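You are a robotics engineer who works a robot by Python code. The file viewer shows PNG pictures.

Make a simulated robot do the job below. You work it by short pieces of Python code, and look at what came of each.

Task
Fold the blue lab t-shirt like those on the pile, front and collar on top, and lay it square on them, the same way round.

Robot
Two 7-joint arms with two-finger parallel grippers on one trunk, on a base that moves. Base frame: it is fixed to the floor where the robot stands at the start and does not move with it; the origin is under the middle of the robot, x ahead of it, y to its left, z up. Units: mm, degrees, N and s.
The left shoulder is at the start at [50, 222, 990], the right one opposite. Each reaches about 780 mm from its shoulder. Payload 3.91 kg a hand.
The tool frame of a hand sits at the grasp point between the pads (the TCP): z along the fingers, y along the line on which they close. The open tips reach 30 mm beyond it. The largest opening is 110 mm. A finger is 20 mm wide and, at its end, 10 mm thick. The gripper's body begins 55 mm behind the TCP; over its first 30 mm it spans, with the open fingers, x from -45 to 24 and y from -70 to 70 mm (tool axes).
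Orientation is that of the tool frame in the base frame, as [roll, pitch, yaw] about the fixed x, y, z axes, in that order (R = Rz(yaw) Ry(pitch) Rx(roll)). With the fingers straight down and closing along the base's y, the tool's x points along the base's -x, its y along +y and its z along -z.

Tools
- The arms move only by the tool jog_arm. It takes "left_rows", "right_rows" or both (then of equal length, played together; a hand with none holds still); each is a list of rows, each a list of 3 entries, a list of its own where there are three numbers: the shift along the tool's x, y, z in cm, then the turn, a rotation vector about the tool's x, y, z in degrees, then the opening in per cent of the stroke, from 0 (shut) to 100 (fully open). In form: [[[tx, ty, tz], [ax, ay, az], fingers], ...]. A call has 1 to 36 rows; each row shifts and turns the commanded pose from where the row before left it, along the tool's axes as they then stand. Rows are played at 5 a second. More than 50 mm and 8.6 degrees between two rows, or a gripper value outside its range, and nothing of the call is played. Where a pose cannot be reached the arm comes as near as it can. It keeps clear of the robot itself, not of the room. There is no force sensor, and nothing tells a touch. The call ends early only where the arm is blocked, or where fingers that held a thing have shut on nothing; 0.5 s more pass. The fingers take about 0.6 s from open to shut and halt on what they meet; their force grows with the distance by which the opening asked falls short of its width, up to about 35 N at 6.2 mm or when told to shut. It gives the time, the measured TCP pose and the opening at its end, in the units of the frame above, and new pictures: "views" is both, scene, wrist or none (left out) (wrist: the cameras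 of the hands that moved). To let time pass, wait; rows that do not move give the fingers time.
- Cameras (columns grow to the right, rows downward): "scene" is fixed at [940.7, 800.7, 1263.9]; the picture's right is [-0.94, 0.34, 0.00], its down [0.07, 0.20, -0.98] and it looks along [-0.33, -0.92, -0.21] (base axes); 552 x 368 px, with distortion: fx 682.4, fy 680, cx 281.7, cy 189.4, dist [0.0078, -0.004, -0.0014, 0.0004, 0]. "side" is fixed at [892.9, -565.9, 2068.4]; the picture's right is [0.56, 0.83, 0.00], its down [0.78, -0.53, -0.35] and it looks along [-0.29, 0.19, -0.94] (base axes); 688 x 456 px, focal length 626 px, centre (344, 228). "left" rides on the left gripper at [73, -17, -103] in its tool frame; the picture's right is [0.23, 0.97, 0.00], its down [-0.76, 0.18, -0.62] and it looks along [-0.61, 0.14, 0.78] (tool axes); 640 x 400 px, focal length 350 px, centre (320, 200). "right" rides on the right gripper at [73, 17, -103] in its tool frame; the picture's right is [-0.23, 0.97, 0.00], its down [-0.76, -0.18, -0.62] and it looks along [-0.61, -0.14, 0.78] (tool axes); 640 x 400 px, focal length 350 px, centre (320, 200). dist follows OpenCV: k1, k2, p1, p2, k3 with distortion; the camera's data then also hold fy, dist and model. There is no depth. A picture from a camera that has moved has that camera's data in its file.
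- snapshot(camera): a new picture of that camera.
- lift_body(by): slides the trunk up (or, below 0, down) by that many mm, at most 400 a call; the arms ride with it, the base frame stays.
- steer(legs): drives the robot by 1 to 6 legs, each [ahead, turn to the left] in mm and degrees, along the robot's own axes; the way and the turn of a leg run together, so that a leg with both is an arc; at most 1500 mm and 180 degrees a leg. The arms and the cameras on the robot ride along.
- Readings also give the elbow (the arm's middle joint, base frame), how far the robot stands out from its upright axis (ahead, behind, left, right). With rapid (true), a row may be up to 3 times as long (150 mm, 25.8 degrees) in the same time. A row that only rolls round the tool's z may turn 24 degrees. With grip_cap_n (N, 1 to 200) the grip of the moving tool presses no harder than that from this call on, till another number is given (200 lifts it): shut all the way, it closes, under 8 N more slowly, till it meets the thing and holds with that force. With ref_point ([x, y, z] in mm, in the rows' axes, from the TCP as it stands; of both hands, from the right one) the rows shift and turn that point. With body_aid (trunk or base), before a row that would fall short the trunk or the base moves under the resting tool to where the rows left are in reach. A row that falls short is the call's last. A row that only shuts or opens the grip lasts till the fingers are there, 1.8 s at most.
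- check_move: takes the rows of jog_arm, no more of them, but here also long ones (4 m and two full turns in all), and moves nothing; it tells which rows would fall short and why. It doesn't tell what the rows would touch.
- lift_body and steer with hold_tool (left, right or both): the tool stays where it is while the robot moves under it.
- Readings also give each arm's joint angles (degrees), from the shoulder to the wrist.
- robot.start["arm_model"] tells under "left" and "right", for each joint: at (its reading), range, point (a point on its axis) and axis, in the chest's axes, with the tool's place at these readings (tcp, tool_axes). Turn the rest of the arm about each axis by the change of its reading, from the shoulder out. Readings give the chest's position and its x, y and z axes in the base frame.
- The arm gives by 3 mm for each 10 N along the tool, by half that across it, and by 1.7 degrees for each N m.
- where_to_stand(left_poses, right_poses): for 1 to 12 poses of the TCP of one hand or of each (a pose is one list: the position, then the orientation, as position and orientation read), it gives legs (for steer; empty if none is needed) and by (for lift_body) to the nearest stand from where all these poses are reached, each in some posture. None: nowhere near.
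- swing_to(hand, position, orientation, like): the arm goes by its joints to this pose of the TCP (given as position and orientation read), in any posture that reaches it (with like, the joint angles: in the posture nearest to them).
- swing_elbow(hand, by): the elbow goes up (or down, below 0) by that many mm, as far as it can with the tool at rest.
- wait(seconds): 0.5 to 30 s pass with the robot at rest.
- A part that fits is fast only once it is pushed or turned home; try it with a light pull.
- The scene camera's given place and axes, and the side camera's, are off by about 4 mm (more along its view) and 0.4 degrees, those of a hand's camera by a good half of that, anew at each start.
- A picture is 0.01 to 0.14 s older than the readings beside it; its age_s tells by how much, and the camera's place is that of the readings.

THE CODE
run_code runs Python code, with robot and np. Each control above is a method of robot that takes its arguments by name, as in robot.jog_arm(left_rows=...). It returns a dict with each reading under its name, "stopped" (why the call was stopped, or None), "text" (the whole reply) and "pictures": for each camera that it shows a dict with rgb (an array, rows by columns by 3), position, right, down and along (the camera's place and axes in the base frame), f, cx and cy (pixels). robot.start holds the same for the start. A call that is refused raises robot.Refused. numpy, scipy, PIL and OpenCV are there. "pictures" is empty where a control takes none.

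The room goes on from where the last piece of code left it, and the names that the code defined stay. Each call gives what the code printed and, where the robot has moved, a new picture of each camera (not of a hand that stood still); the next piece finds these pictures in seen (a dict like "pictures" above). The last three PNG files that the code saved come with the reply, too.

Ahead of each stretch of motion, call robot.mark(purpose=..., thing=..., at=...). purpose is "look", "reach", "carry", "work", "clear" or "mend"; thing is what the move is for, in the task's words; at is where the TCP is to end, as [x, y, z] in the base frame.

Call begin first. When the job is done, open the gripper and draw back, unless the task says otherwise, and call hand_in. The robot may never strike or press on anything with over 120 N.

Request:
begin()

```text
The code runs in /workdir/runs/start0.
time_s: 0.0
left_position: [402.9, -18.8, 1054.8]
left_orientation: [-180.0, 0.0, -180.0]
left_gripper_width: 110.0
left_joint angles: [132.8, 5.7, -100.6, 72.0, 132.1, -98.3, 65.4]
left_elbow: [271.0, 232.0, 1190.0]
right_position: [280.2, -290.4, 1085.6]
right_orientation: [180.0, 0.0, 179.9]
right_gripper_width: 110.0
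right_joint angles: [8.8, 135.1, 24.9, 109.0, -35.3, 100.4, -148.5]
right_elbow: [35.0, -426.0, 1207.0]
trunk travel left (down, up): [-232.0, 250.0]
robot x, y, heading: [0.0, 3.3, -0.0]
stands out: [450.0, 290.0, 300.0, 500.0]
chest position: [-0.0, 0.0, 990.4]
chest axes: [[1.0, 0.0, 0.0], [0.0, 1.0, 0.0], [0.0, 0.0, 1.0]]
at 0 s; pictures: scene, right, left, side
```

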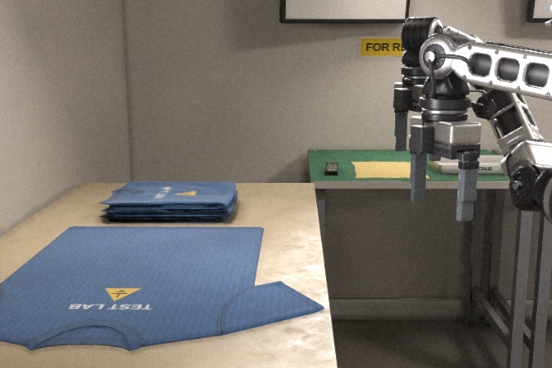

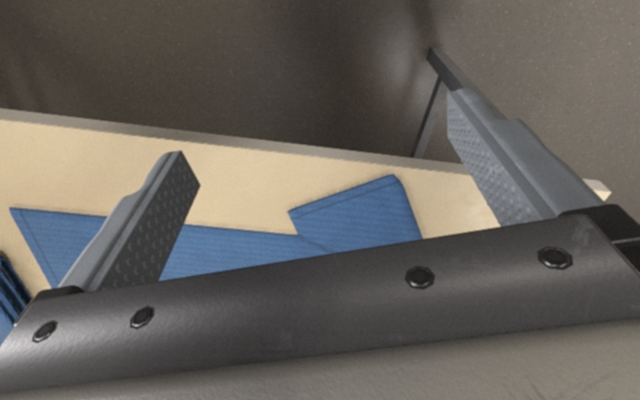

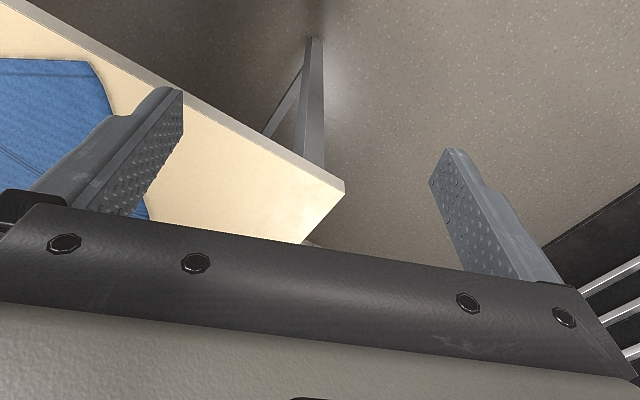

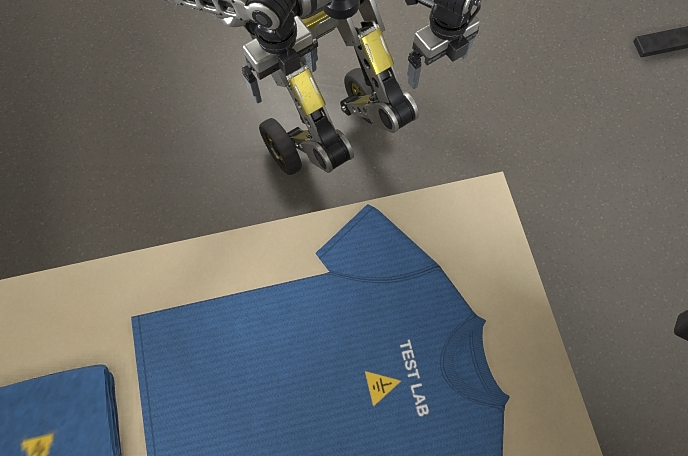

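```python
import json, cv2
from PIL import Image
S=robot.start
print(S.keys())
print(S['text'])
print(S['arm_model'])
for k,p in S['pictures'].items():
    print(k,{a:(b if a!='rgb' else b.shape) for a,b in p.items()})
def save(p,name,s=2,box=None):
    im=Image.fromarray(p['rgb'].astype(np.uint8))
    if box: im=im.crop(box)
    im=im.resize((int(im.width*s),int(im.height*s)),Image.BICUBIC); im.save(name)
save(S['pictures']['scene'],'scene.png',2.5)
save(S['pictures']['side'],'side.png',2)
```

```text
dict_keys(['stopped', 'text', 'time_s', 'left_position', 'left_orientation', 'left_gripper_width', 'left_joint angles', 'left_elbow', 'right_position', 'right_orientation', 'right_gripper_width', 'right_joint angles', 'right_elbow', 'trunk travel left (down, up)', 'robot x, y, heading', 'stands out', 'chest position', 'chest axes', 'pictures', 'arm_model'])
time_s: 0.0
left_position: [402.9, -18.8, 1054.8]
left_orientation: [-180.0, 0.0, -180.0]
left_gripper_width: 110.0
left_joint angles: [132.8, 5.7, -100.6, 72.0, 132.1, -98.3, 65.4]
left_elbow: [271.0, 232.0, 1190.0]
right_position: [280.2, -290.4, 1085.6]
right_orientation: [180.0, 0.0, 179.9]
right_gripper_width: 110.0
right_joint angles: [8.8, 135.1, 24.9, 109.0, -35.3, 100.4, -148.5]
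right_elbow: [35.0, -426.0, 1207.0]
trunk travel left (down, up): [-232.0, 250.0]
robot x, y, heading: [0.0, 3.3, -0.0]
stands out: [450.0, 290.0, 300.0, 500.0]
chest position: [-0.0, 0.0, 990.4]
chest axes: [[1.0, 0.0, 0.0], [0.0, 1.0, 0.0], [0.0, 0.0, 1.0]]
{'left': {'at': [132.79, 5.7, -100.58, 71.98, 132.11, -98.28, 65.36], 'range': [[-66.0, 170.0], [-23.0, 147.0], [-147.0, 147.0], [2.0, 144.0], [-164.0, 164.0], [-115.0, 115.0], [-172.0, 172.0]], 'point': [[50.0, 157.8, 0.0], [50.0, 222.2, 0.0], [115.2, 231.1, 60.3], [271.2, 232.2, 199.8], [321.9, 157.3, 226.4], [402.8, -18.8, 254.6], [402.8, -18.8, 199.6]], 'axis': [[0.0, -1.0, 0.0], [-0.6793, 0.0, 0.7338], [-0.7302, -0.0994, -0.676], [0.6544, 0.1827, -0.7338], [-0.4127, 0.8994, -0.1441], [-0.9089, -0.4171, -0.0005], [-0.0005, -0.0001, 1.0]], 'slides': [False, False, False, False, False, False, False], 'tcp': [402.9, -18.8, 64.6], 'tool_axes': [[-1.0, -0.0002, -0.0005], [-0.0002, 1.0, 0.0001], [0.0005, 0.0001, -1.0]]}, 'right': {'at': [8.81, 135.09, 24.91, 108.99, -35.32, 100.43, -148.55], 'range': [[-66.0, 170.0], [-23.0, 147.0], [-147.0, 147.0], [2.0, 144.0], [-164.0, 164.0], [-115.0, 115.0], [-172.0, 172.0]], 'point': [[50.0, -157.8, 0.0], [50.0, -222.2, 0.0], [40.3, -285.3, 62.5], [34.7, -426.4, 216.9], [115.6, -390.6, 249.7], [280.1, -290.4, 285.2], [280.1, -290.4, 230.2]], 'axis': [[0.0, -1.0, 0.0], [-0.9882, 0.0, -0.1532], [-0.1085, -0.7061, 0.6998], [-0.5143, 0.6423, 0.5683], [0.8397, 0.5118, 0.1815], [-0.5204, 0.8539, -0.0004], [0.0006, 0.0, -1.0]], 'slides': [False, False, False, False, False, False, False], 'tcp': [280.2, -290.4, 95.2], 'tool_axes': [[-1.0, 0.0016, -0.0006], [0.0016, 1.0, 0.0], [0.0006, 0.0, -1.0]]}}
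scene {'position': array([ 940.7,  800.7, 1263.9]), 'right': array([-0.9403,  0.3405,  0.    ]), 'down': array([ 0.0714,  0.1971, -0.9778]), 'along': array([-0.3329, -0.9194, -0.2096]), 'f': 682.4, 'cx': 281.7, 'cy': 189.4, 'fy': 680.0, 'dist': array([ 0.0078, -0.004 , -0.0014,  0.0004,  0.    ]), 'model': 'radial', 'age_s': 0.066, 'rgb': (368, 552, 3)}
right {'position': array([ 206.6, -273.7, 1188.3]), 'right': array([0.2278, 0.9737, 0.001 ]), 'down': array([ 0.7608, -0.1786,  0.6239]), 'along': array([ 0.6077, -0.1414, -0.7815]), 'f': 349.5, 'cx': 320.0, 'cy': 200.0, 'age_s': 0.031, 'rgb': (400, 640, 3)}
left {'position': array([ 328.9,  -36.2, 1158. ]), 'right': array([-2.284e-01,  9.736e-01,  7.000e-04]), 'down': array([0.7608, 0.178 , 0.6241]), 'along': array([ 0.6074,  0.1431, -0.7814]), 'f': 349.5, 'cx': 320.0, 'cy': 200.0, 'age_s': 0.035, 'rgb': (400, 640, 3)}
side {'position': array([ 892.9, -565.9, 2068.4]), 'right': array([0.5614, 0.8275, 0.    ]), 'down': array([ 0.7763, -0.5267, -0.3464]), 'along': array([-0.2867,  0.1945, -0.9381]), 'f': 626.4, 'cx': 344.0, 'cy': 228.0, 'age_s': 0.06, 'rgb': (456, 688, 3)}
at 0 s; pictures: scene.png, side.png
```

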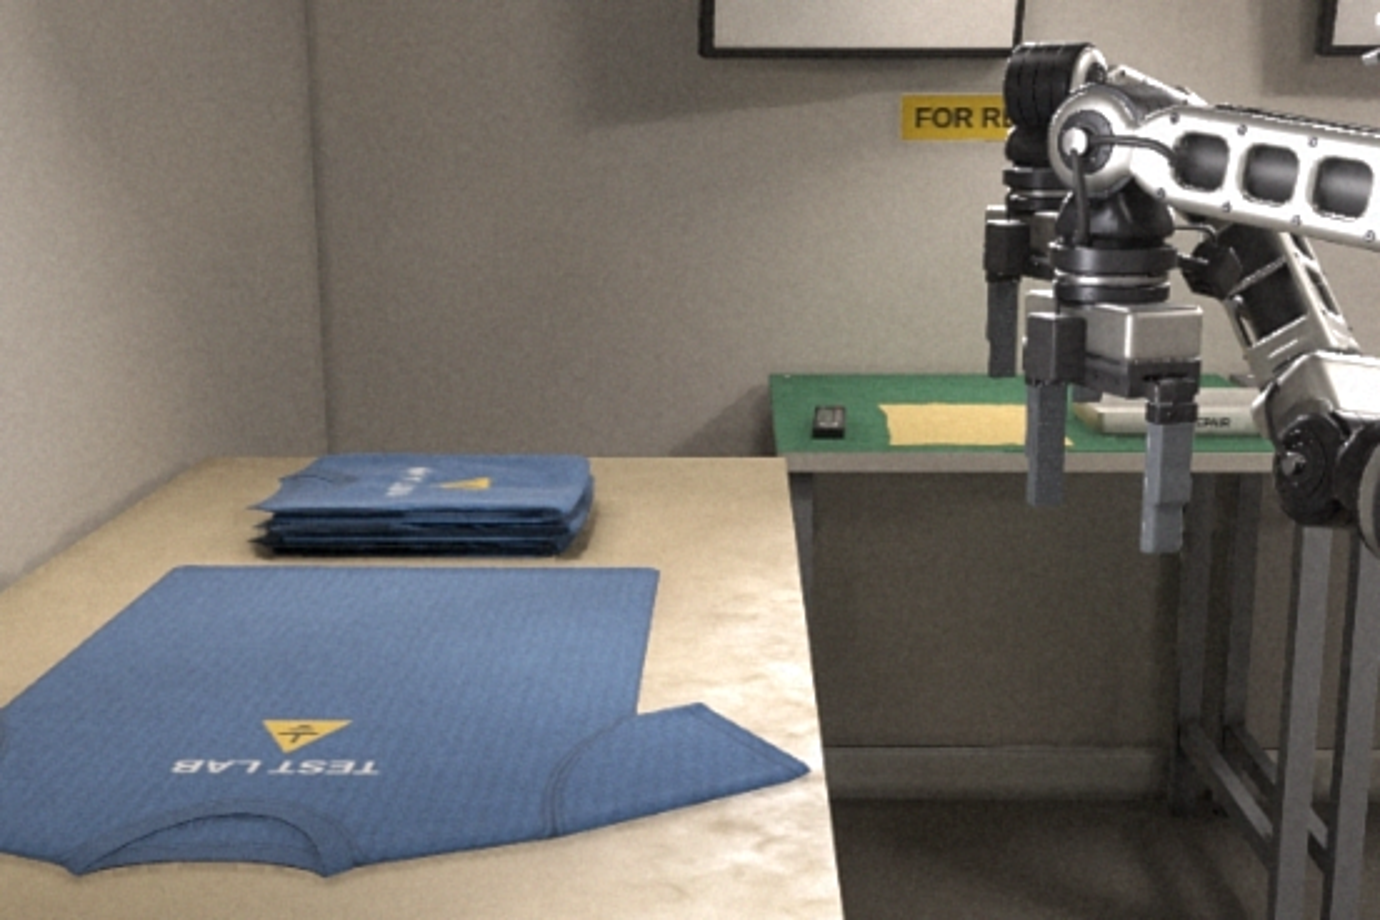

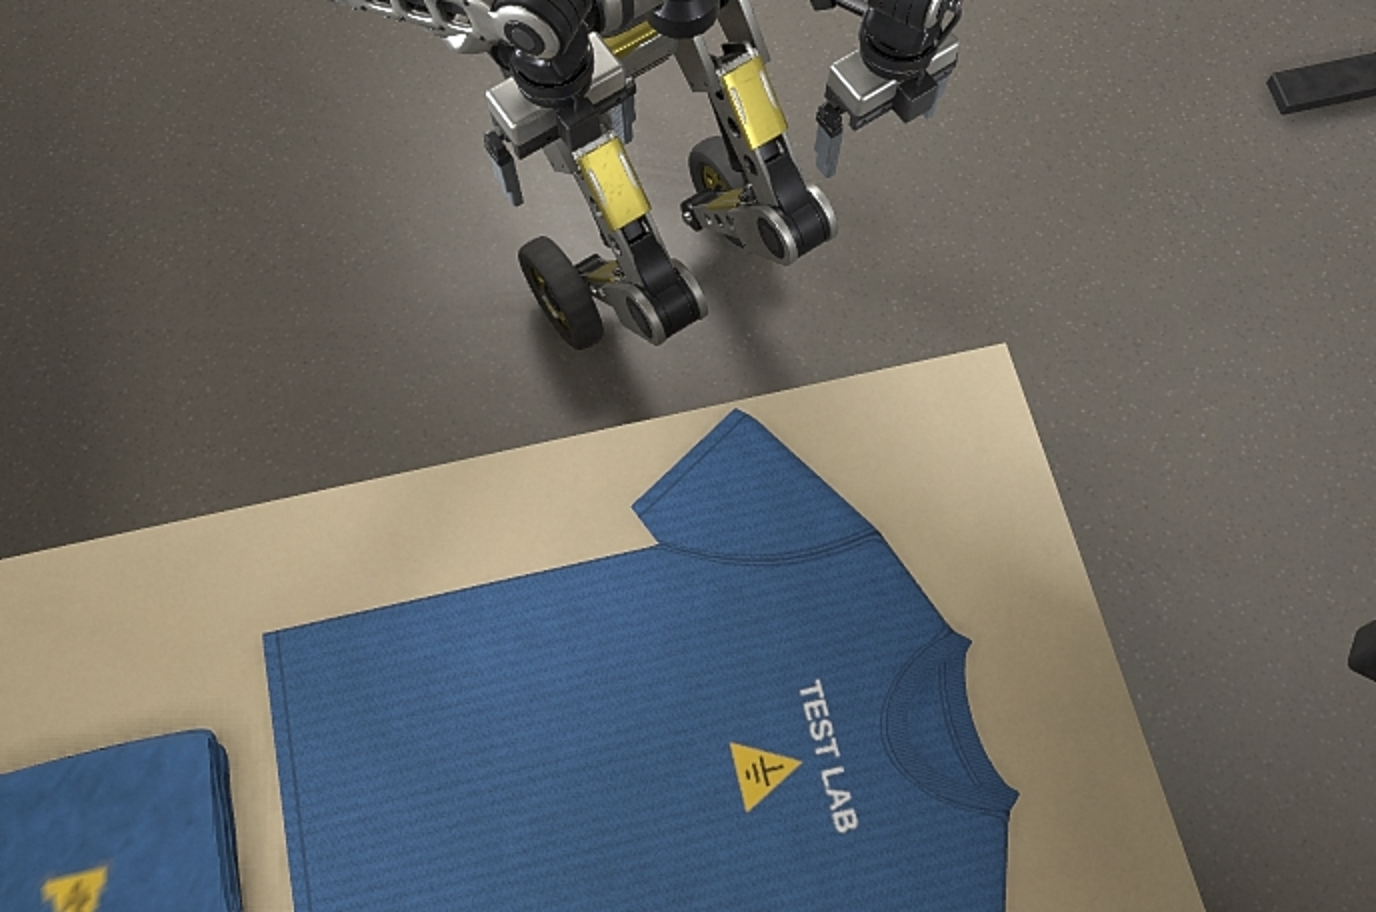

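```python
def ray(p,u,v):
    fx=p['f']; fy=p.get('fy',fx)
    if 'dist' in p:
        K=np.array([[fx,0,p['cx']],[0,fy,p['cy']],[0,0,1]])
        x,y=cv2.undistortPoints(np.array([[[u,v]]],float),K,np.array(p['dist']))[0,0]
    else: x,y=(u-p['cx'])/fx,(v-p['cy'])/fy
    d=x*np.array(p['right'])+y*np.array(p['down'])+np.array(p['along'])
    return np.array(p['position'],float),d/np.linalg.norm(d)
def onz(p,u,v,z):
    o,d=ray(p,u,v); return o+d*(z-o[2])/d[2]
def tri(*obs):
    A=np.zeros((3,3));b=np.zeros(3);R=[]
    for p,u,v in obs:
        o,d=ray(p,u,v);M=np.eye(3)-np.outer(d,d);A+=M;b+=M@o;R.append((o,M))
    X=np.linalg.solve(A,b); return X.round(1),[round(float(np.linalg.norm(M@(X-o))),1) for o,M in R]
def proj(p,X):
    X=np.asarray(X,float); Y=X-np.array(p['position'])
    z=Y@np.array(p['along']); x=Y@np.array(p['right'])/z; y=Y@np.array(p['down'])/z
    if 'dist' in p:
        k1,k2,p1,p2,k3=p['dist']; r2=x*x+y*y; rad=1+k1*r2+k2*r2**2+k3*r2**3
        x,y=x*rad+2*p1*x*y+p2*(r2+2*x*x), y*rad+p1*(r2+2*y*y)+2*p2*x*y
    u=p['cx']+p['f']*x; v=p['cy']+p.get('fy',p['f'])*y
    u=np.where(z>0,u,-1e4)
    return np.stack([u,v],-1)
sc=S['pictures']['scene']; sd=S['pictures']['side']
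pts={'sleeve tip':((810,770),(738,408)),'sleeve low':((700,703),(632,507)),'armpit':((637,714),(660,544)),'hem near':((659,570),(263,634)),
'collar near':((331,878),(972,641)),'collar far':((76,876),(1019,794)),'tri apex':((297,752),(803,763)),'tri1':((352,720),(730,741)),'tri2':((262,719),(747,812)),'shoulder':((553,836),(880,533))}
for k,(a,b) in pts.items():
    print(k,tri((sc,a[0]/2.5-.5,a[1]/2.5-.5),(sd,b[0]/2-.5,b[1]/2-.5)),tri((sc,a[0]/2.5,a[1]/2.5),(sd,b[0]/2,b[1]/2)))
```

```text
sleeve tip (array([ 490.9, -229.2,  811.5]), [0.8, 0.8]) (array([ 491.3, -228.4,  810.5]), [1.7, 1.7])
sleeve low (array([ 518.5, -385.7,  810.8]), [2.8, 2.8]) (array([ 518.7, -385.1,  809.7]), [3.8, 3.8])
armpit (array([ 569.5, -383.9,  809.2]), [1.8, 1.8]) (array([ 569.7, -383.2,  808.1]), [2.7, 2.7])
hem near (array([ 422.6, -771.2,  810.6]), [1.4, 1.4]) (array([ 422.4, -770.9,  809. ]), [2.4, 2.4])
collar near (array([ 831. , -177.9,  807.5]), [3.4, 3.4]) (array([ 831.4, -177.4,  806.8]), [4.4, 4.4])
collar far (array([ 975.6, -234.8,  807.2]), [2.9, 2.9]) (array([ 975.9, -234.4,  806.5]), [3.9, 3.9])
tri apex (array([ 829.4, -391.5,  809.4]), [6.9, 6.9]) (array([ 829.7, -391.1,  808.5]), [7.9, 7.9])
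tri1 (array([ 777.4, -439.4,  811.4]), [1.4, 1.4]) (array([ 777.6, -438.9,  810.4]), [2.4, 2.4])
tri2 (array([ 841.6, -464.4,  811.6]), [1.9, 1.9]) (array([ 841.8, -464. ,  810.6]), [2.9, 2.9])
shoulder (array([ 688.7, -186.6,  809.7]), [2.0, 2.0]) (array([ 689.1, -185.9,  808.9]), [3.0, 3.0])
at 0 s; pictures: none, as the robot has not moved
```

```python
from PIL import ImageDraw
def ortho(p,z,O,ex,ey,xr,yr,res=1.0,grid=100,name=None):
    # picture: up = +ex, left = +ey  (x range xr, y range yr in local frame)
    xs=np.arange(xr[1],xr[0],-res); ys=np.arange(yr[1],yr[0],-res)
    Xg,Yg=np.meshgrid(xs,ys,indexing='ij')
    P=np.zeros(Xg.shape+(3,)); P[...,:2]=np.array(O)[:2]+Xg[...,None]*np.array(ex)[:2]+Yg[...,None]*np.array(ey)[:2]; P[...,2]=z
    uv=proj(p,P).astype(np.float32)
    im=cv2.remap(p['rgb'].astype(np.uint8),uv[...,0],uv[...,1],cv2.INTER_CUBIC)
    I=Image.fromarray(im)
    if grid:
        d=ImageDraw.Draw(I,'RGBA')
        for x in np.arange(np.ceil(xr[0]/grid)*grid,xr[1],grid):
            r=(xr[1]-x)/res; d.line([(0,r),(I.width,r)],fill=(255,255,255,70)); d.text((2,r+1),str(int(x)),fill=(255,0,0,255))
        for y in np.arange(np.ceil(yr[0]/grid)*grid,yr[1],grid):
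            c=(yr[1]-y)/res; d.line([(c,0),(c,I.height)],fill=(255,255,255,70)); d.text((c+2,2),str(int(y)),fill=(255,0,0,255))
    if name: I.save(name)
    return I
ortho(sd,809,(0,0),(1,0),(0,1),(100,1400),(-1600,200),1.5,name='o1.png')
ortho(sc,809,(0,0),(1,0),(0,1),(100,1400),(-1600,200),1.5,name='o2.png')
save(sc,'pile.png',8,(90,165,250,240))
for k,uv in {'corner':(1005/2,343/2),'edge0':(0,558/2),'edgeR':(1205/2,911/2)}.items(): print(k,onz(sd,*uv,806))
for k,uv in {'far near corner':(785/2.5,458/2.5),'far far':(203/2.5,458/2.5),'back edge':(0,590/2.5),'front edge':(843/2.5,919/2.5),'hemfar':(175/2.5,567/2.5)}.items(): print(k,onz(sc,*uv,806))
```

```text
corner [594.06882706  62.46649373 806.        ]
edge0 [ 198.14525999 -961.51178343  806.        ]
edgeR [1162.15355074 -156.89114424  806.        ]
far near corner [   78.1169632  -1264.37231946   806.        ]
far far [  809.9148536  -1527.90995159   806.        ]
back edge [1039.88441032 -930.22348524  806.        ]
front edge [556.83176795 -24.7863321  806.        ]
hemfar [ 875.85297454 -961.66542391  806.        ]
at 0 s; pictures: o1.png, o2.png, pile.png
```

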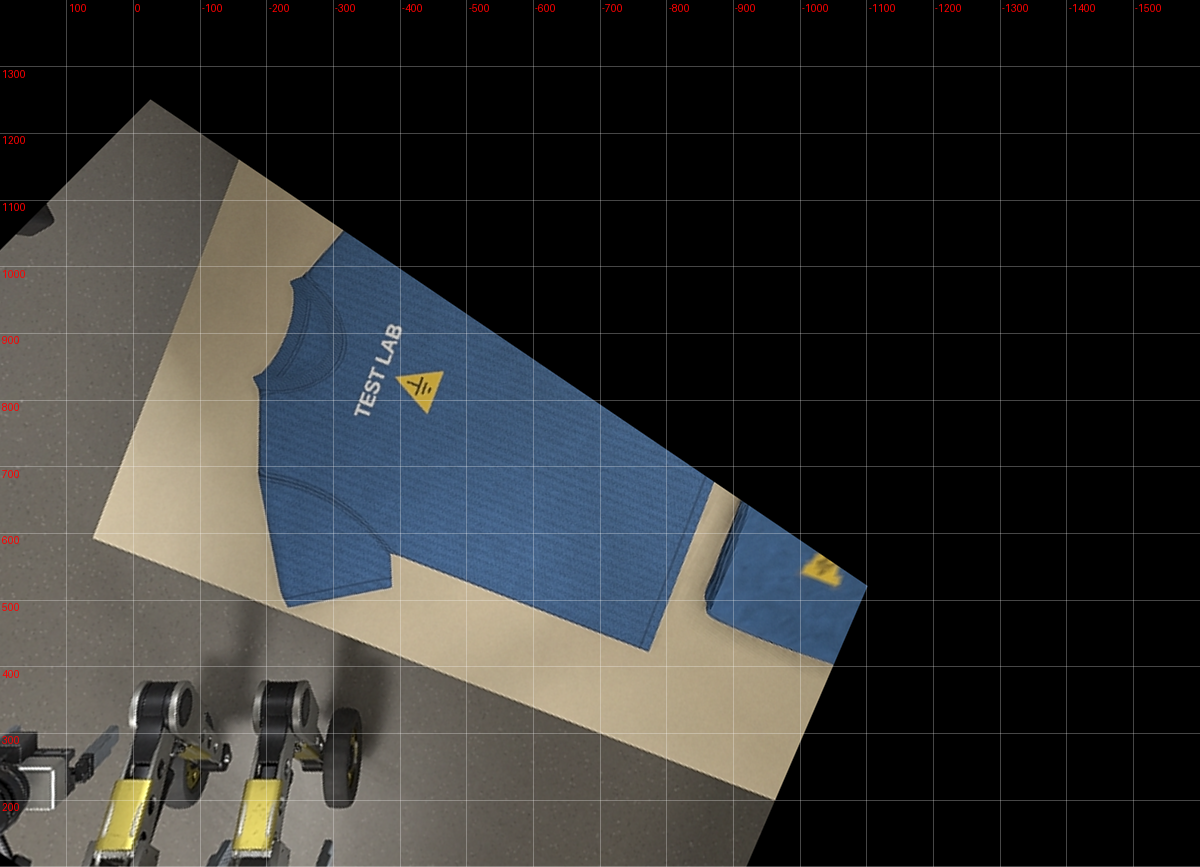

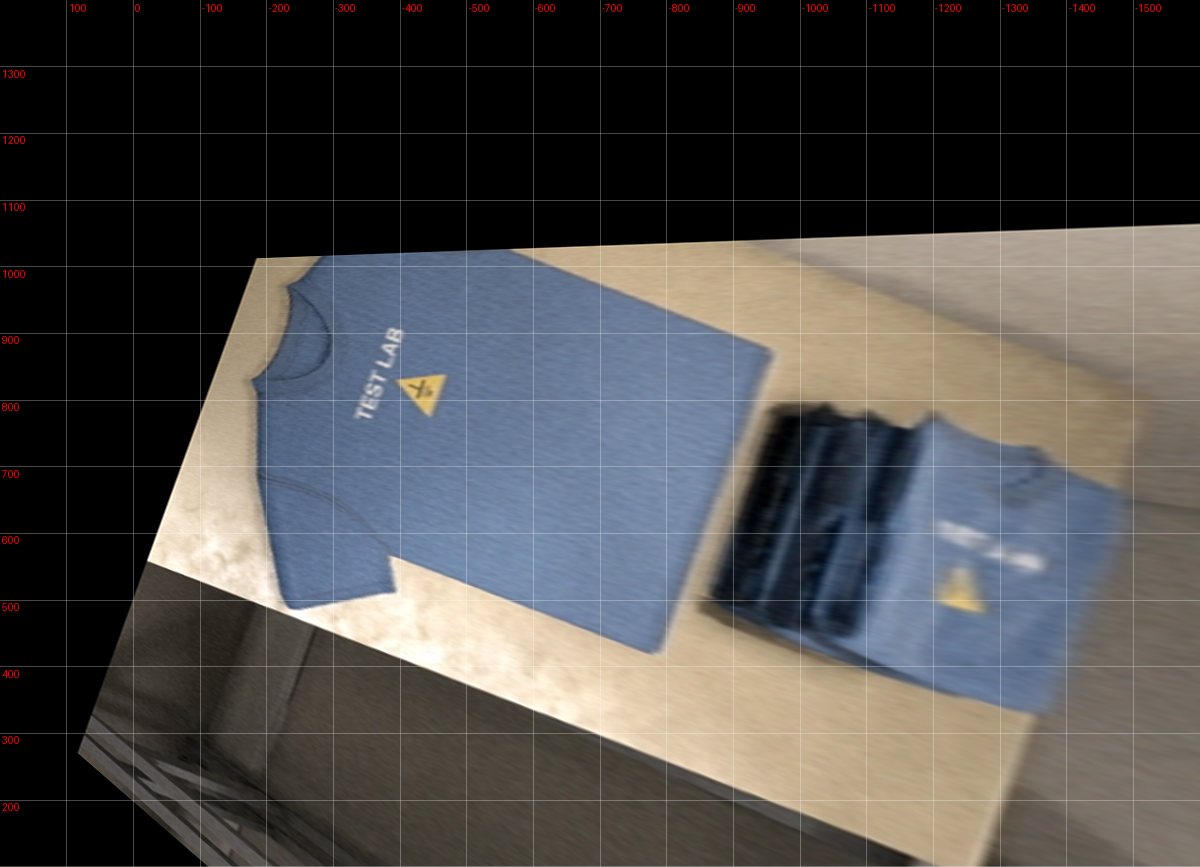

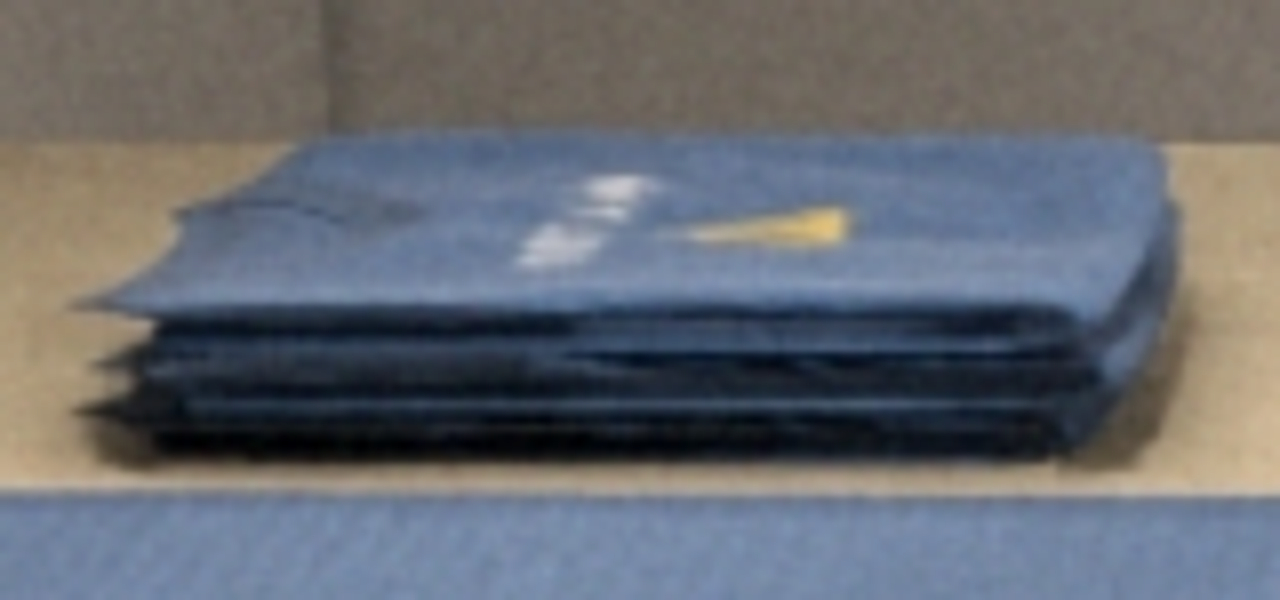

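```python
TH=np.radians(-21.15); O=np.array([594.,62.5,0]); EU=np.array([np.cos(TH),np.sin(TH),0]); EV=np.array([-np.sin(TH),np.cos(TH),0]); EZ=np.array([0,0,1.])
def T2B(u,v,z): return O+u*EU+v*EV+z*EZ
def B2T(X): X=np.asarray(X,float); return np.stack([(X-O)@EU,(X-O)@EV,X[...,2]],-1).round(1)
def tv(p,z,name=None,ur=(-100,850),vr=(-1500,50),res=1.2,grid=100): return ortho(p,z,O,EU,EV,ur,vr,res,grid,name)
tv(sd,809,'o1.png'); tv(sc,809,'o2.png')
for k,(a,b) in pts.items():
    print(k,B2T(onz(sd,b[0]/2-.25,b[1]/2-.25,809)),B2T(onz(sc,a[0]/2.5-.3,a[1]/2.5-.3,809)))
print('hem far',B2T(onz(sc,175/2.5,567/2.5,809)))
print('robot',B2T([0,0,0]))
# pile triangle corners
save(sd,'pile2.png',8,(0,350,140,456))
```

```text
sleeve tip [   9.7 -308.5  809. ] [   7.8 -315.3  809. ]
sleeve low [  94.3 -444.5  809. ] [  88.4 -452.   809. ]
armpit [ 140.6 -424.5  809. ] [ 136.2 -426.1  809. ]
hem near [ 142.6 -839.1  809. ] [ 139.4 -845.2  809. ]
collar near [ 311.9 -137.8  809. ] [ 303.4 -136.4  809. ]
collar far [ 466.5 -138.6  809. ] [ 458.1 -135.8  809. ]
tri apex [ 390.5 -336.2  809. ] [ 376.7 -341.5  809. ]
tri1 [ 353.7 -401.1  809. ] [ 351.8 -408.1  809. ]
tri2 [ 423.3 -401.   809. ] [ 420.7 -408.7  809. ]
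shoulder [ 180.7 -197.3  809. ] [ 176.1 -200.1  809. ]
hem far [ 628.6 -842.6  809. ]
robot [-531.4 -272.6    0. ]
at 0 s; pictures: o1.png, o2.png, pile2.png
```

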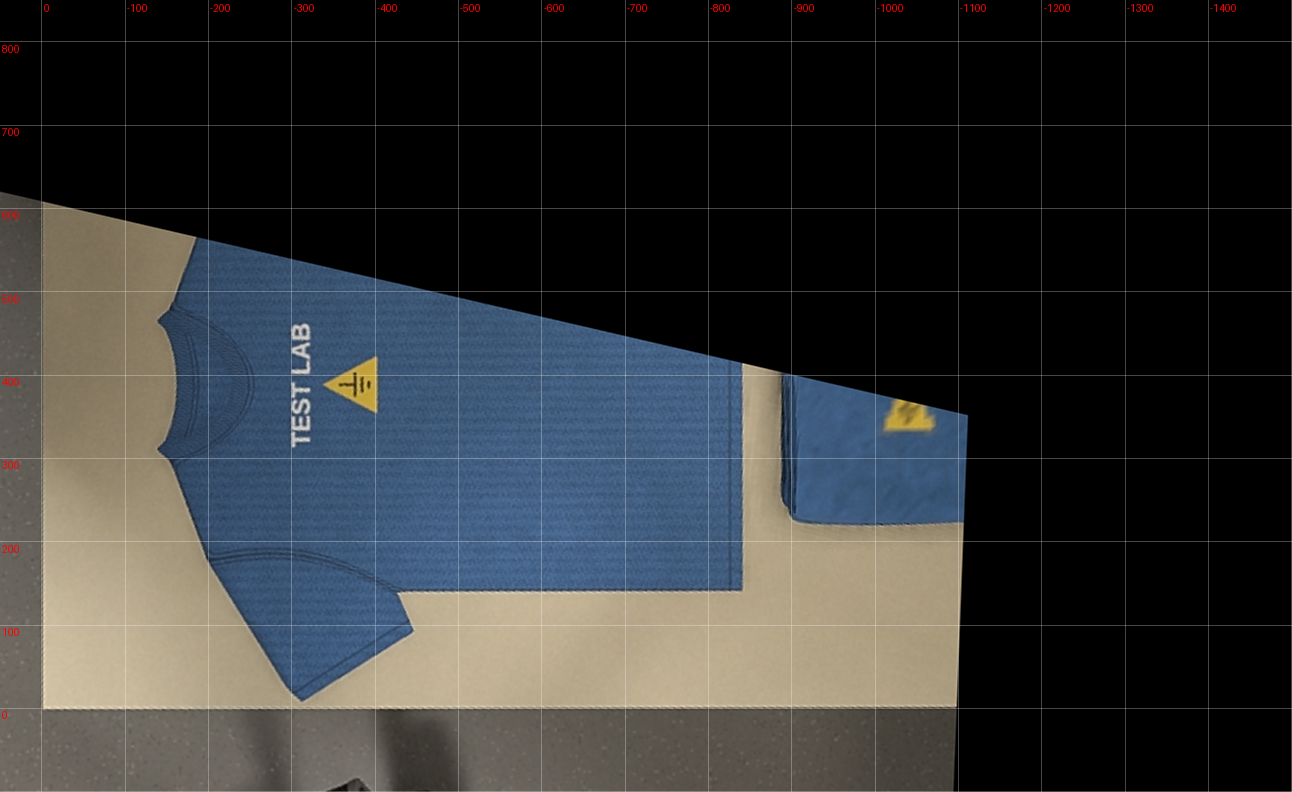

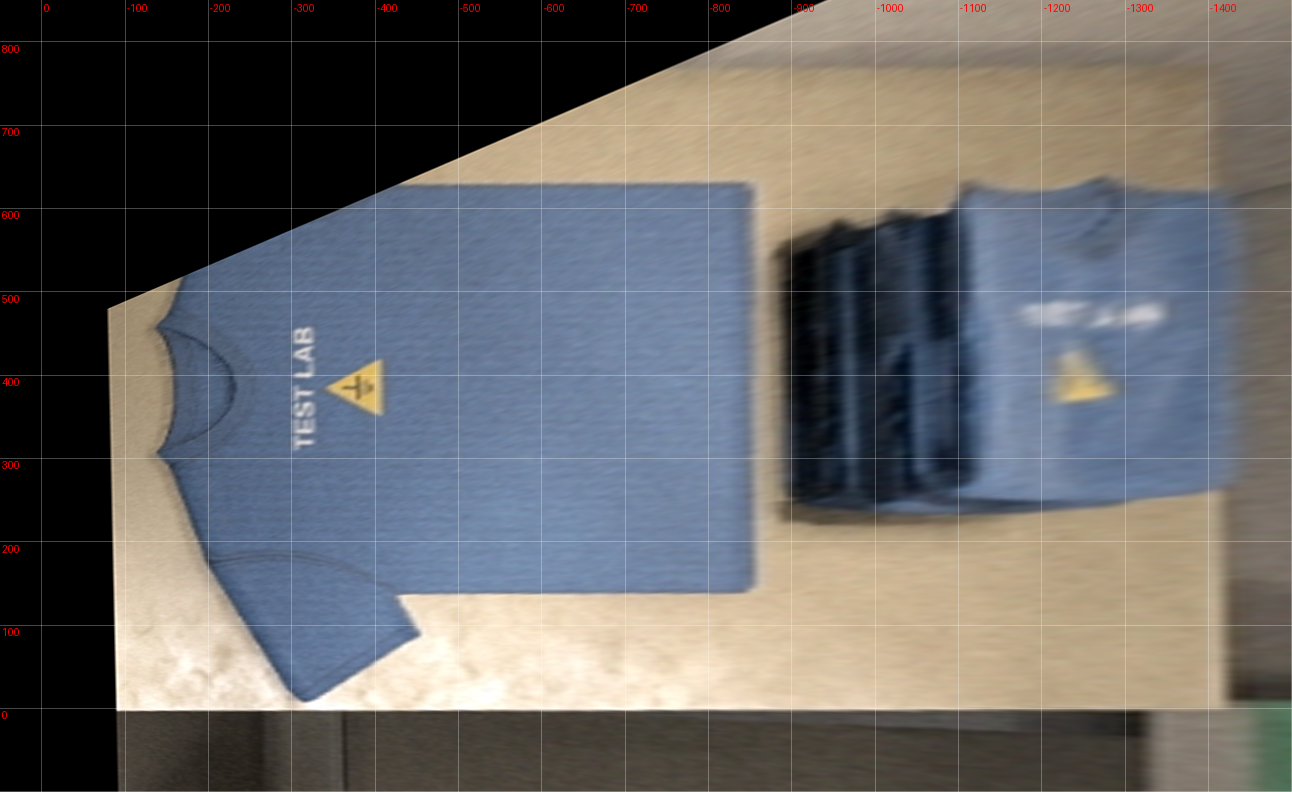

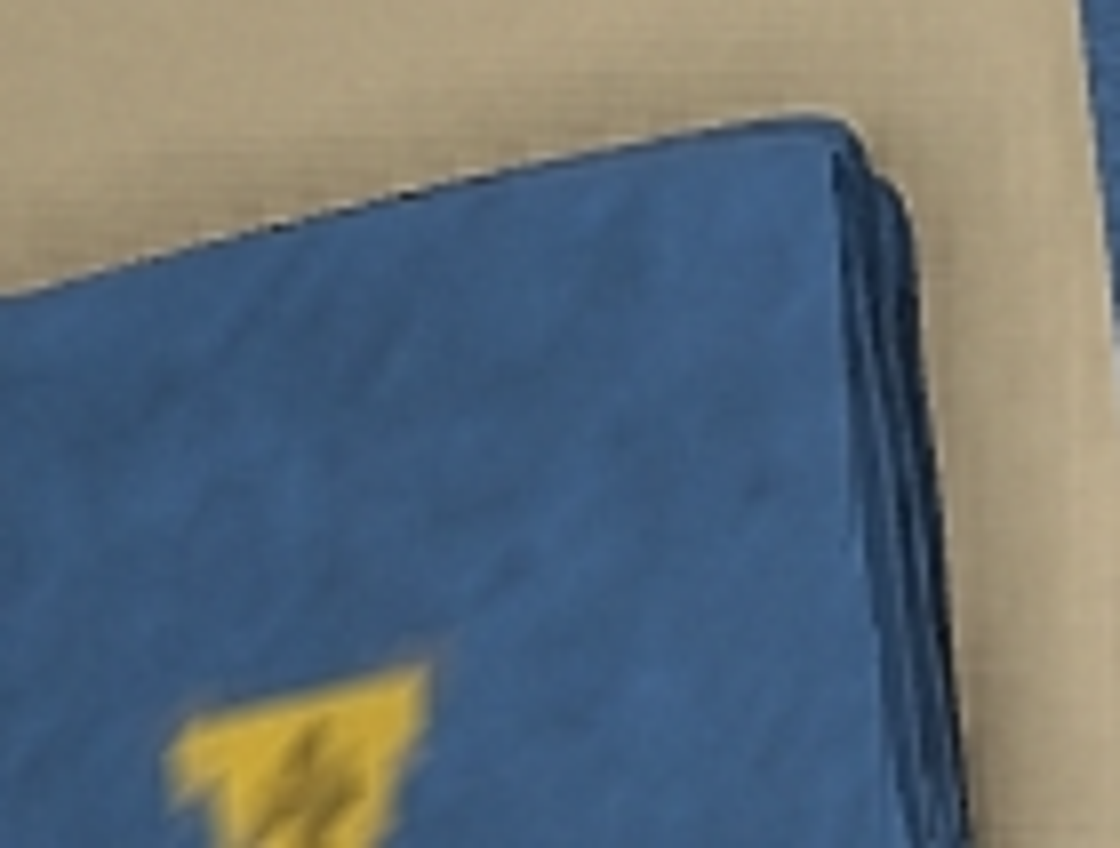

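```python
for k,(a,b) in {'tri left base':((90+845/8,165+243/8),(430/8,350+665/8)),'tri right base':((90+848/8,165+208/8),(172/8,350+728/8)),'corner':((90+1085/8,165+312/8),(840/8,350+135/8))}.items():
    X,e=tri((sc,a[0]-.5,a[1]-.5),(sd,b[0]-.5,b[1]-.5)); print(k,B2T(X),e)
a=tv(sd,868,None,(150,650),(-1250,-800),0.7,50); b=tv(sc,868,None,(150,650),(-1250,-800),0.7,50)
I=Image.new('RGB',(a.width*2,a.height)); I.paste(a,(0,0)); I.paste(b,(a.width,0)); I.save('o1.png')
save(sd,'robot.png',4,(220,0,500,200))
print(robot.where_to_stand.__doc__)
print(dir(robot))
```

```text
tri left base [ 335.9 -989.1  859.8] [4.7, 4.7]
tri right base [  339.9 -1046.3   860.5] [1.4, 1.4]
corner [ 240.3 -884.5  861.6] [1.5, 1.5]
None
['Refused', '__class__', '__delattr__', '__dict__', '__dir__', '__doc__', '__eq__', '__firstlineno__', '__format__', '__ge__', '__getattr__', '__getattribute__', '__getstate__', '__gt__', '__hash__', '__init__', '__init_subclass__', '__le__', '__lt__', '__module__', '__ne__', '__new__', '__reduce__', '__reduce_ex__', '__repr__', '__setattr__', '__sizeof__', '__static_attributes__', '__str__', '__subclasshook__', '__weakref__', '_answer', '_n', 'start']
at 0 s; pictures: o1.png, robot.png
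```

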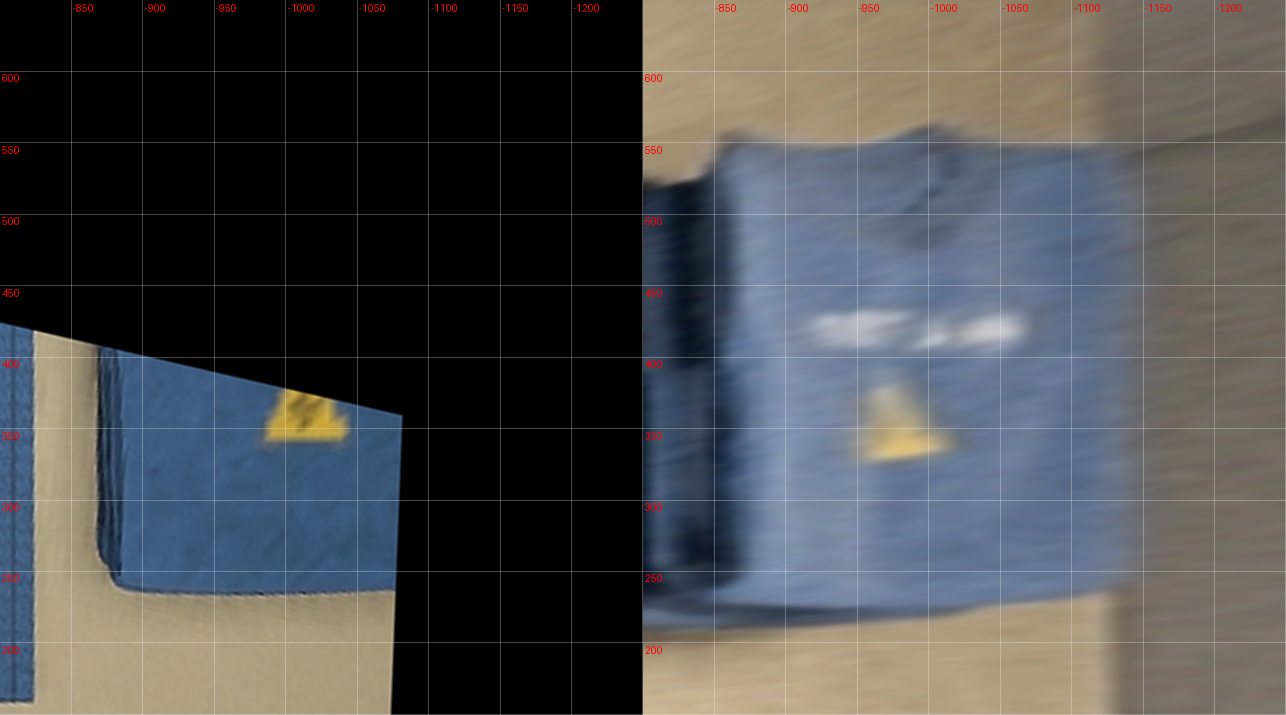

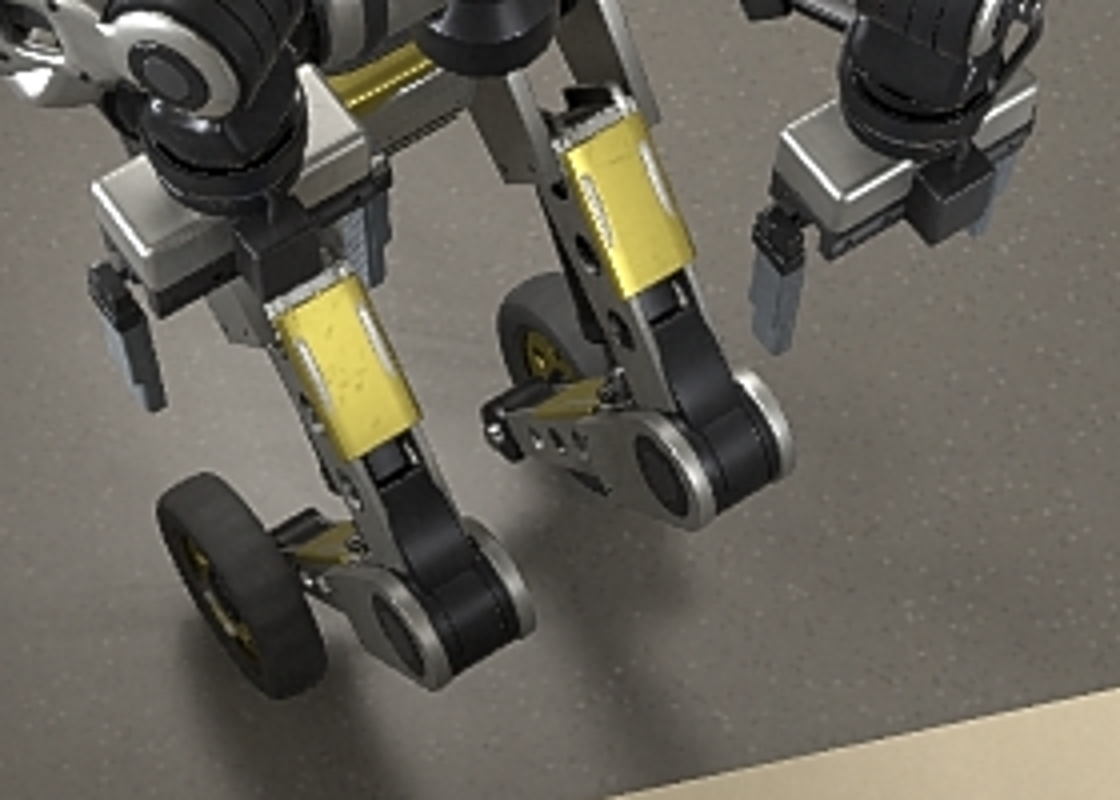

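```python
def sp(x,y): return (220+x/4,y/4)
for z in (200,300,400,500,600,700):
    print(z,'knees front',onz(sd,*sp(485,655),z).round(),onz(sd,*sp(745,495),z).round(),'hip',onz(sd,*sp(320,285),z).round(),onz(sd,*sp(595,125),z).round())
for z in (600,700,800,900): print('waist',z,onz(sd,*sp(490,60),z).round())
for uv in ((640,45),(686,35),(678,328)): print('floor thing',B2T(onz(sd,*uv,20)))
from scipy.spatial.transform import Rotation as Rot
def Rt(yaw=0,tilt=0):
    # tool down; yaw (table frame) ; yaw=0: closing along v, camera toward the robot... 
    R0=np.diag([-1.,1,-1])
    return Rot.from_euler('z',TH+np.radians(yaw)).as_matrix()@R0
def rpy(R): return Rot.from_matrix(R).as_euler('xyz',degrees=True).round(2).tolist()
def pose(u,v,z,R): return T2B(u,v,z).round(1).tolist()+rpy(R)
for u in (250,400,450,500,550,600):
    try:
        r=robot.where_to_stand(left_poses=[pose(u,-195,836,Rt(90))],right_poses=[pose(u,-820,836,Rt(90))])
        print(u,r['text'])
    except Exception as e: print(u,e)
save(S['pictures']['left'],'l.png',2);save(S['pictures']['right'],'r.png',2)
```

```text
200 knees front [129. -59. 200.] [129. 207. 200.] hip [-249.   23.  200.] [-252.  319.  200.]
300 knees front [170. -86. 300.] [170. 166. 300.] hip [-188.   -9.  300.] [-191.  271.  300.]
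400 knees front [ 211. -113.  400.] [211. 125. 400.] hip [-127.  -40.  400.] [-130.  224.  400.]
500 knees front [ 252. -140.  500.] [251.  83. 500.] hip [-66. -72. 500.] [-69. 177. 500.]
600 knees front [ 293. -167.  600.] [292.  42. 600.] hip [  -5. -103.  600.] [ -7. 129. 600.]
700 knees front [ 334. -195.  700.] [333.   0. 700.] hip [  57. -135.  700.] [ 54.  82. 700.]
waist 600 [-95.  99. 600.]
waist 700 [-28.  54. 700.]
waist 800 [ 39.   9. 800.]
waist 900 [107. -37. 900.]
floor thing [-714.1  990.4   20. ]
floor thing [-717.4 1184.8   20. ]
floor thing [357.7 684.3  20. ]
250 legs: [[0.0, -36.9], [375.0, 0.0], [0.0, 36.9]]
by: 0.0
400 legs: [[0.0, -56.3], [540.8, 0.0], [0.0, 26.3]]
by: -100.0
450 legs: [[0.0, -56.3], [540.8, 0.0], [0.0, 41.3]]
by: -100.0
500 legs: None
by: None
550 legs: None
by: None
600 legs: None
by: None
at 0 s; pictures: scene, side, l.png, r.png
```

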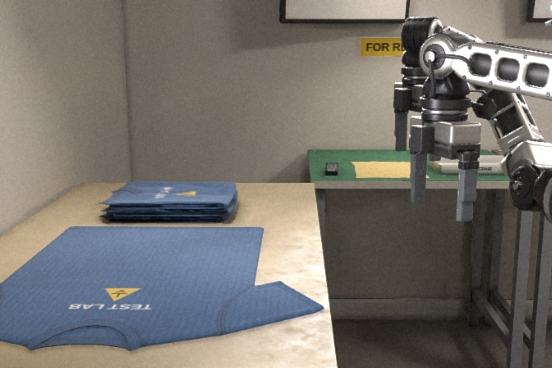

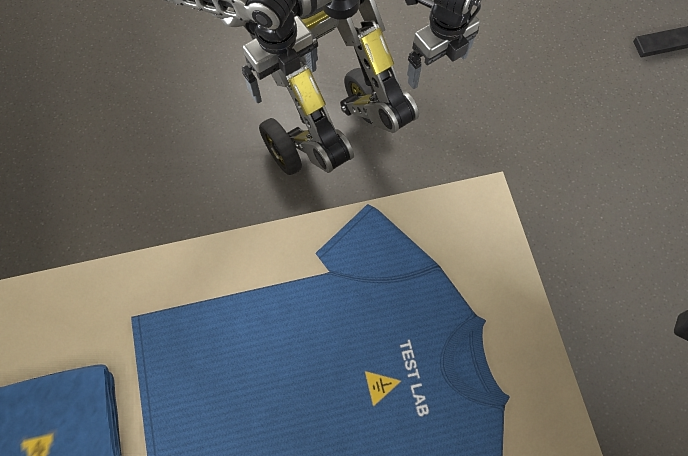

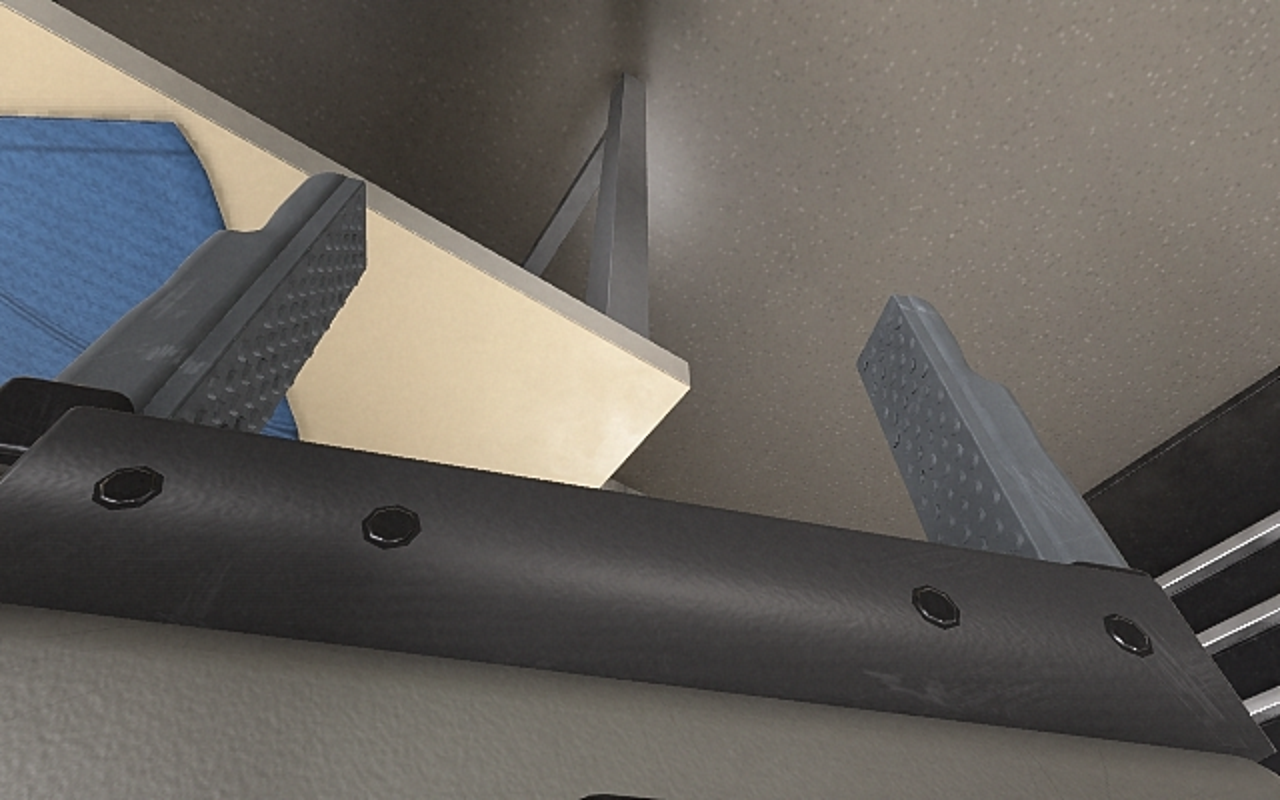

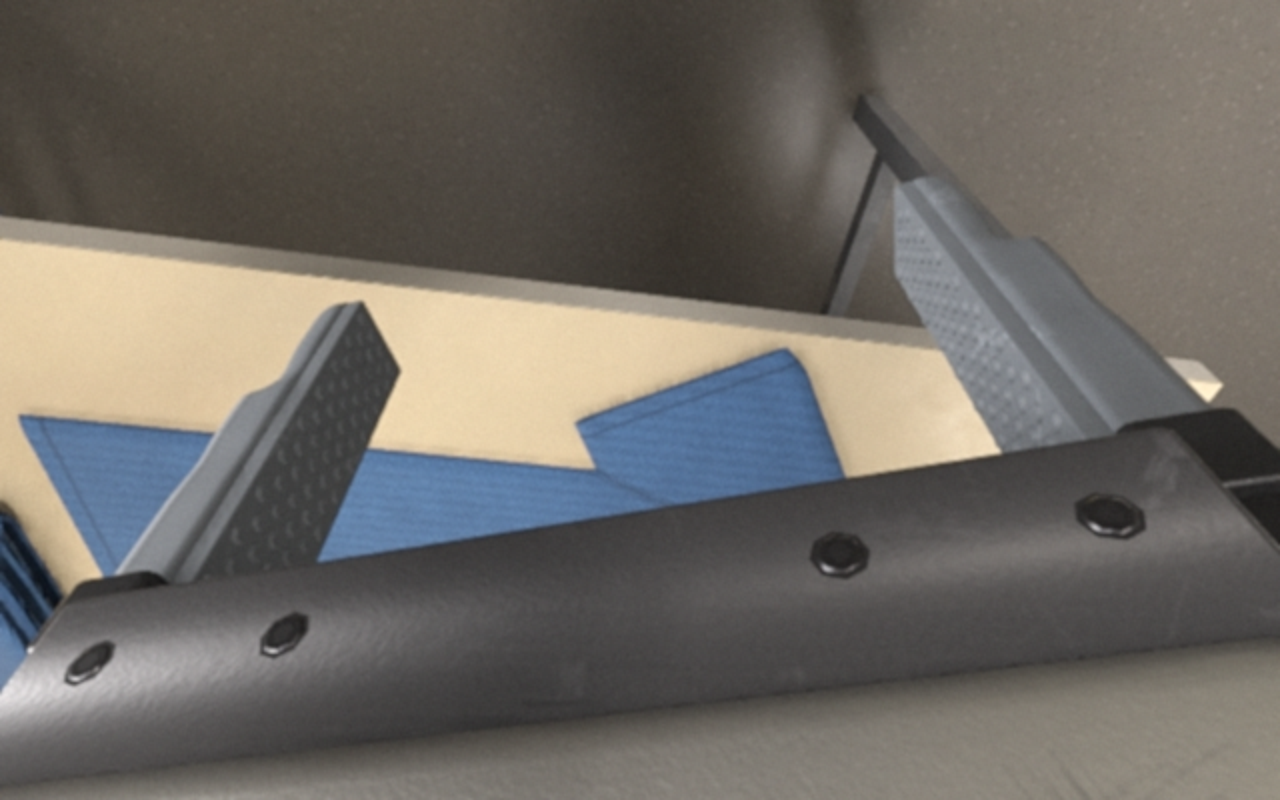

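```python
L0=S['pictures']['left'];R0p=S['pictures']['right']
def h(x): return x/2-.25
X,e=tri((L0,h(690),h(387)),(R0p,h(1222),h(385)));print('corner LR',B2T(X),e)
X,e=tri((L0,h(690),h(387)),(sd,h(1005),h(343)));print('corner L side',B2T(X),e)
X,e=tri((L0,h(175),h(122)),(R0p,h(789),h(349)));print('tip LR',B2T(X),e)
X,e=tri((L0,h(175),h(122)),(sd,h(738),h(408)));print('tip L side',B2T(X),e)
for k,a,b in (('tip',(789,349),(738,408)),('low',(576,423),(632,507)),('pit',(596,470),(660,544)),('hem',(20,415),(263,634))):
    X,e=tri((R0p,h(a[0]),h(a[1])),(sd,h(b[0]),h(b[1])));print(k,'R side',B2T(X),e,B2T(onz(R0p,h(a[0]),h(a[1]),809)))
AM=S['arm_model']
def fk(hand,q,full=False):
    m=AM[hand]; R=np.eye(3); t=np.zeros(3); P=[];A=[]
    for i in range(7):
        p=np.array(m['point'][i]); a=np.array(m['axis'][i]); a=a/np.linalg.norm(a)
        P.append(R@p+t);A.append(R@a)
        Ri=Rot.from_rotvec(a*np.radians(q[i]-m['at'][i])).as_matrix()
        t=R@(p-Ri@p)+t; R=R@Ri
    pos=R@np.array(m['tcp'])+t; Rr=R@np.array(m['tool_axes']).T
    return (pos,Rr,np.array(P),np.array(A)) if full else (pos,Rr)
for hd in ('left','right'):
    P=np.array(AM[hd]['point']); print(np.linalg.norm(P[3]-P[1]),np.linalg.norm(P[5]-P[3]),np.linalg.norm(np.array(AM[hd]['tcp'])-P[5]))
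    for j4 in (2,10,20,40):
        q=list(AM[hd]['at']);q[3]=j4; P=fk(hd,q,True)[2]; print(j4,np.linalg.norm(P[5]-P[1]))
    print(fk(hd,[0,0,0,0,0,0,0],True))
```

```text
corner LR [ 1.00e-01 -3.50e+00  7.95e+02] [0.1, 0.1]
corner L side [ -2.2  -1.7 799.4] [3.6, 3.6]
tip LR [   9.  -317.3  799.9] [0.4, 0.4]
tip L side [   6.5 -311.5  805.7] [3.9, 3.9]
tip R side [   8.1 -312.5  801.4] [5.1, 5.1] [   3.6 -320.4  809. ]
low R side [  92.1 -449.   802.7] [4.6, 4.6] [  86.5 -453.6  809. ]
pit R side [ 138.4 -429.4  801.5] [5.1, 5.1] [ 130.9 -434.8  809. ]
hem R side [ 139.  -843.9  803.6] [3.6, 3.6] [ 133.2 -842.5  809. ]
298.24399407196785 288.6565433174866 190.00002631578766
2 586.1389684579639
10 586.7962077088723
20 583.5995788763021
40 563.9435009278278
(array([  49.99055614,  222.39466149, -775.52816818]), array([[-1.00000014e+00, -3.65963876e-05,  6.73867221e-05],
       [-3.66474903e-05,  1.00000002e+00, -1.64024725e-05],
       [-6.73661220e-05, -1.63049369e-05, -1.00000013e+00]]), array([[  50.        ,  157.8       ,    0.        ],
       [  50.        ,  222.2       ,    0.        ],
       [  49.95984829,  222.23545674,  -89.25433956],
       [  70.00151773,  222.32008019, -297.57088793],
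       [  49.96395599,  222.34823536, -389.69338967],
       [  49.95172531,  222.43857124, -585.52814576],
       [  49.94896114,  222.41038114, -640.52813846]]), array([[ 0.00000000e+00, -1.00000000e+00,  0.00000000e+00],
       [ 1.00000000e+00,  0.00000000e+00,  2.31940743e-05],
       [-4.71345611e-05, -7.82320088e-05,  9.99999996e-01],
       [ 4.27806893e-06, -9.99999999e-01, -3.26947555e-05],
       [-3.94179477e-05, -2.27753583e-05,  9.99999999e-01],
       [ 2.31977594e-05, -1.00000000e+00,  1.25641721e-05],
       [-6.73867134e-05,  1.64024703e-05,  9.99999998e-01]]))
298.2906971395521 288.7595020081591 190.00002631578766
2 586.2979038033054
10 586.9423034258509
20 583.728619025749
40 564.0355776070814
(array([  50.121927  , -222.12384229, -775.6901893 ]), array([[-1.00000145e+00, -1.02825896e-04,  6.32631085e-05],
       [-1.02829068e-04,  1.00000127e+00, -4.88878107e-05],
       [-6.32581622e-05, -4.98543692e-05, -1.00000018e+00]]), array([[  50.        , -157.8       ,    0.        ],
       [  50.        , -222.2       ,    0.        ],
       [  49.99316333, -222.16448397,  -89.34175223],
       [  69.98192157, -222.14350896, -297.62132181],
       [  49.9936343 , -222.1642582 , -389.83172221],
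       [  50.06272561, -222.09741603, -585.69016792],
       [  50.09438651, -222.11727478, -640.69015523]]), array([[ 0.00000000e+00, -1.00000000e+00,  0.00000000e+00],
       [-9.99999999e-01,  0.00000000e+00, -4.14506744e-05],
       [ 3.11110825e-05,  1.13355608e-04, -9.99999993e-01],
       [ 3.56642954e-05, -9.99999996e-01, -8.32158272e-05],
       [ 9.97946562e-05,  6.53393524e-05, -9.99999993e-01],
       [ 1.27986702e-04, -9.99999991e-01, -3.88657741e-05],
       [ 6.32630972e-05, -4.88878019e-05, -9.99999997e-01]]))
at 0 s; pictures: none, as the robot has not moved
```

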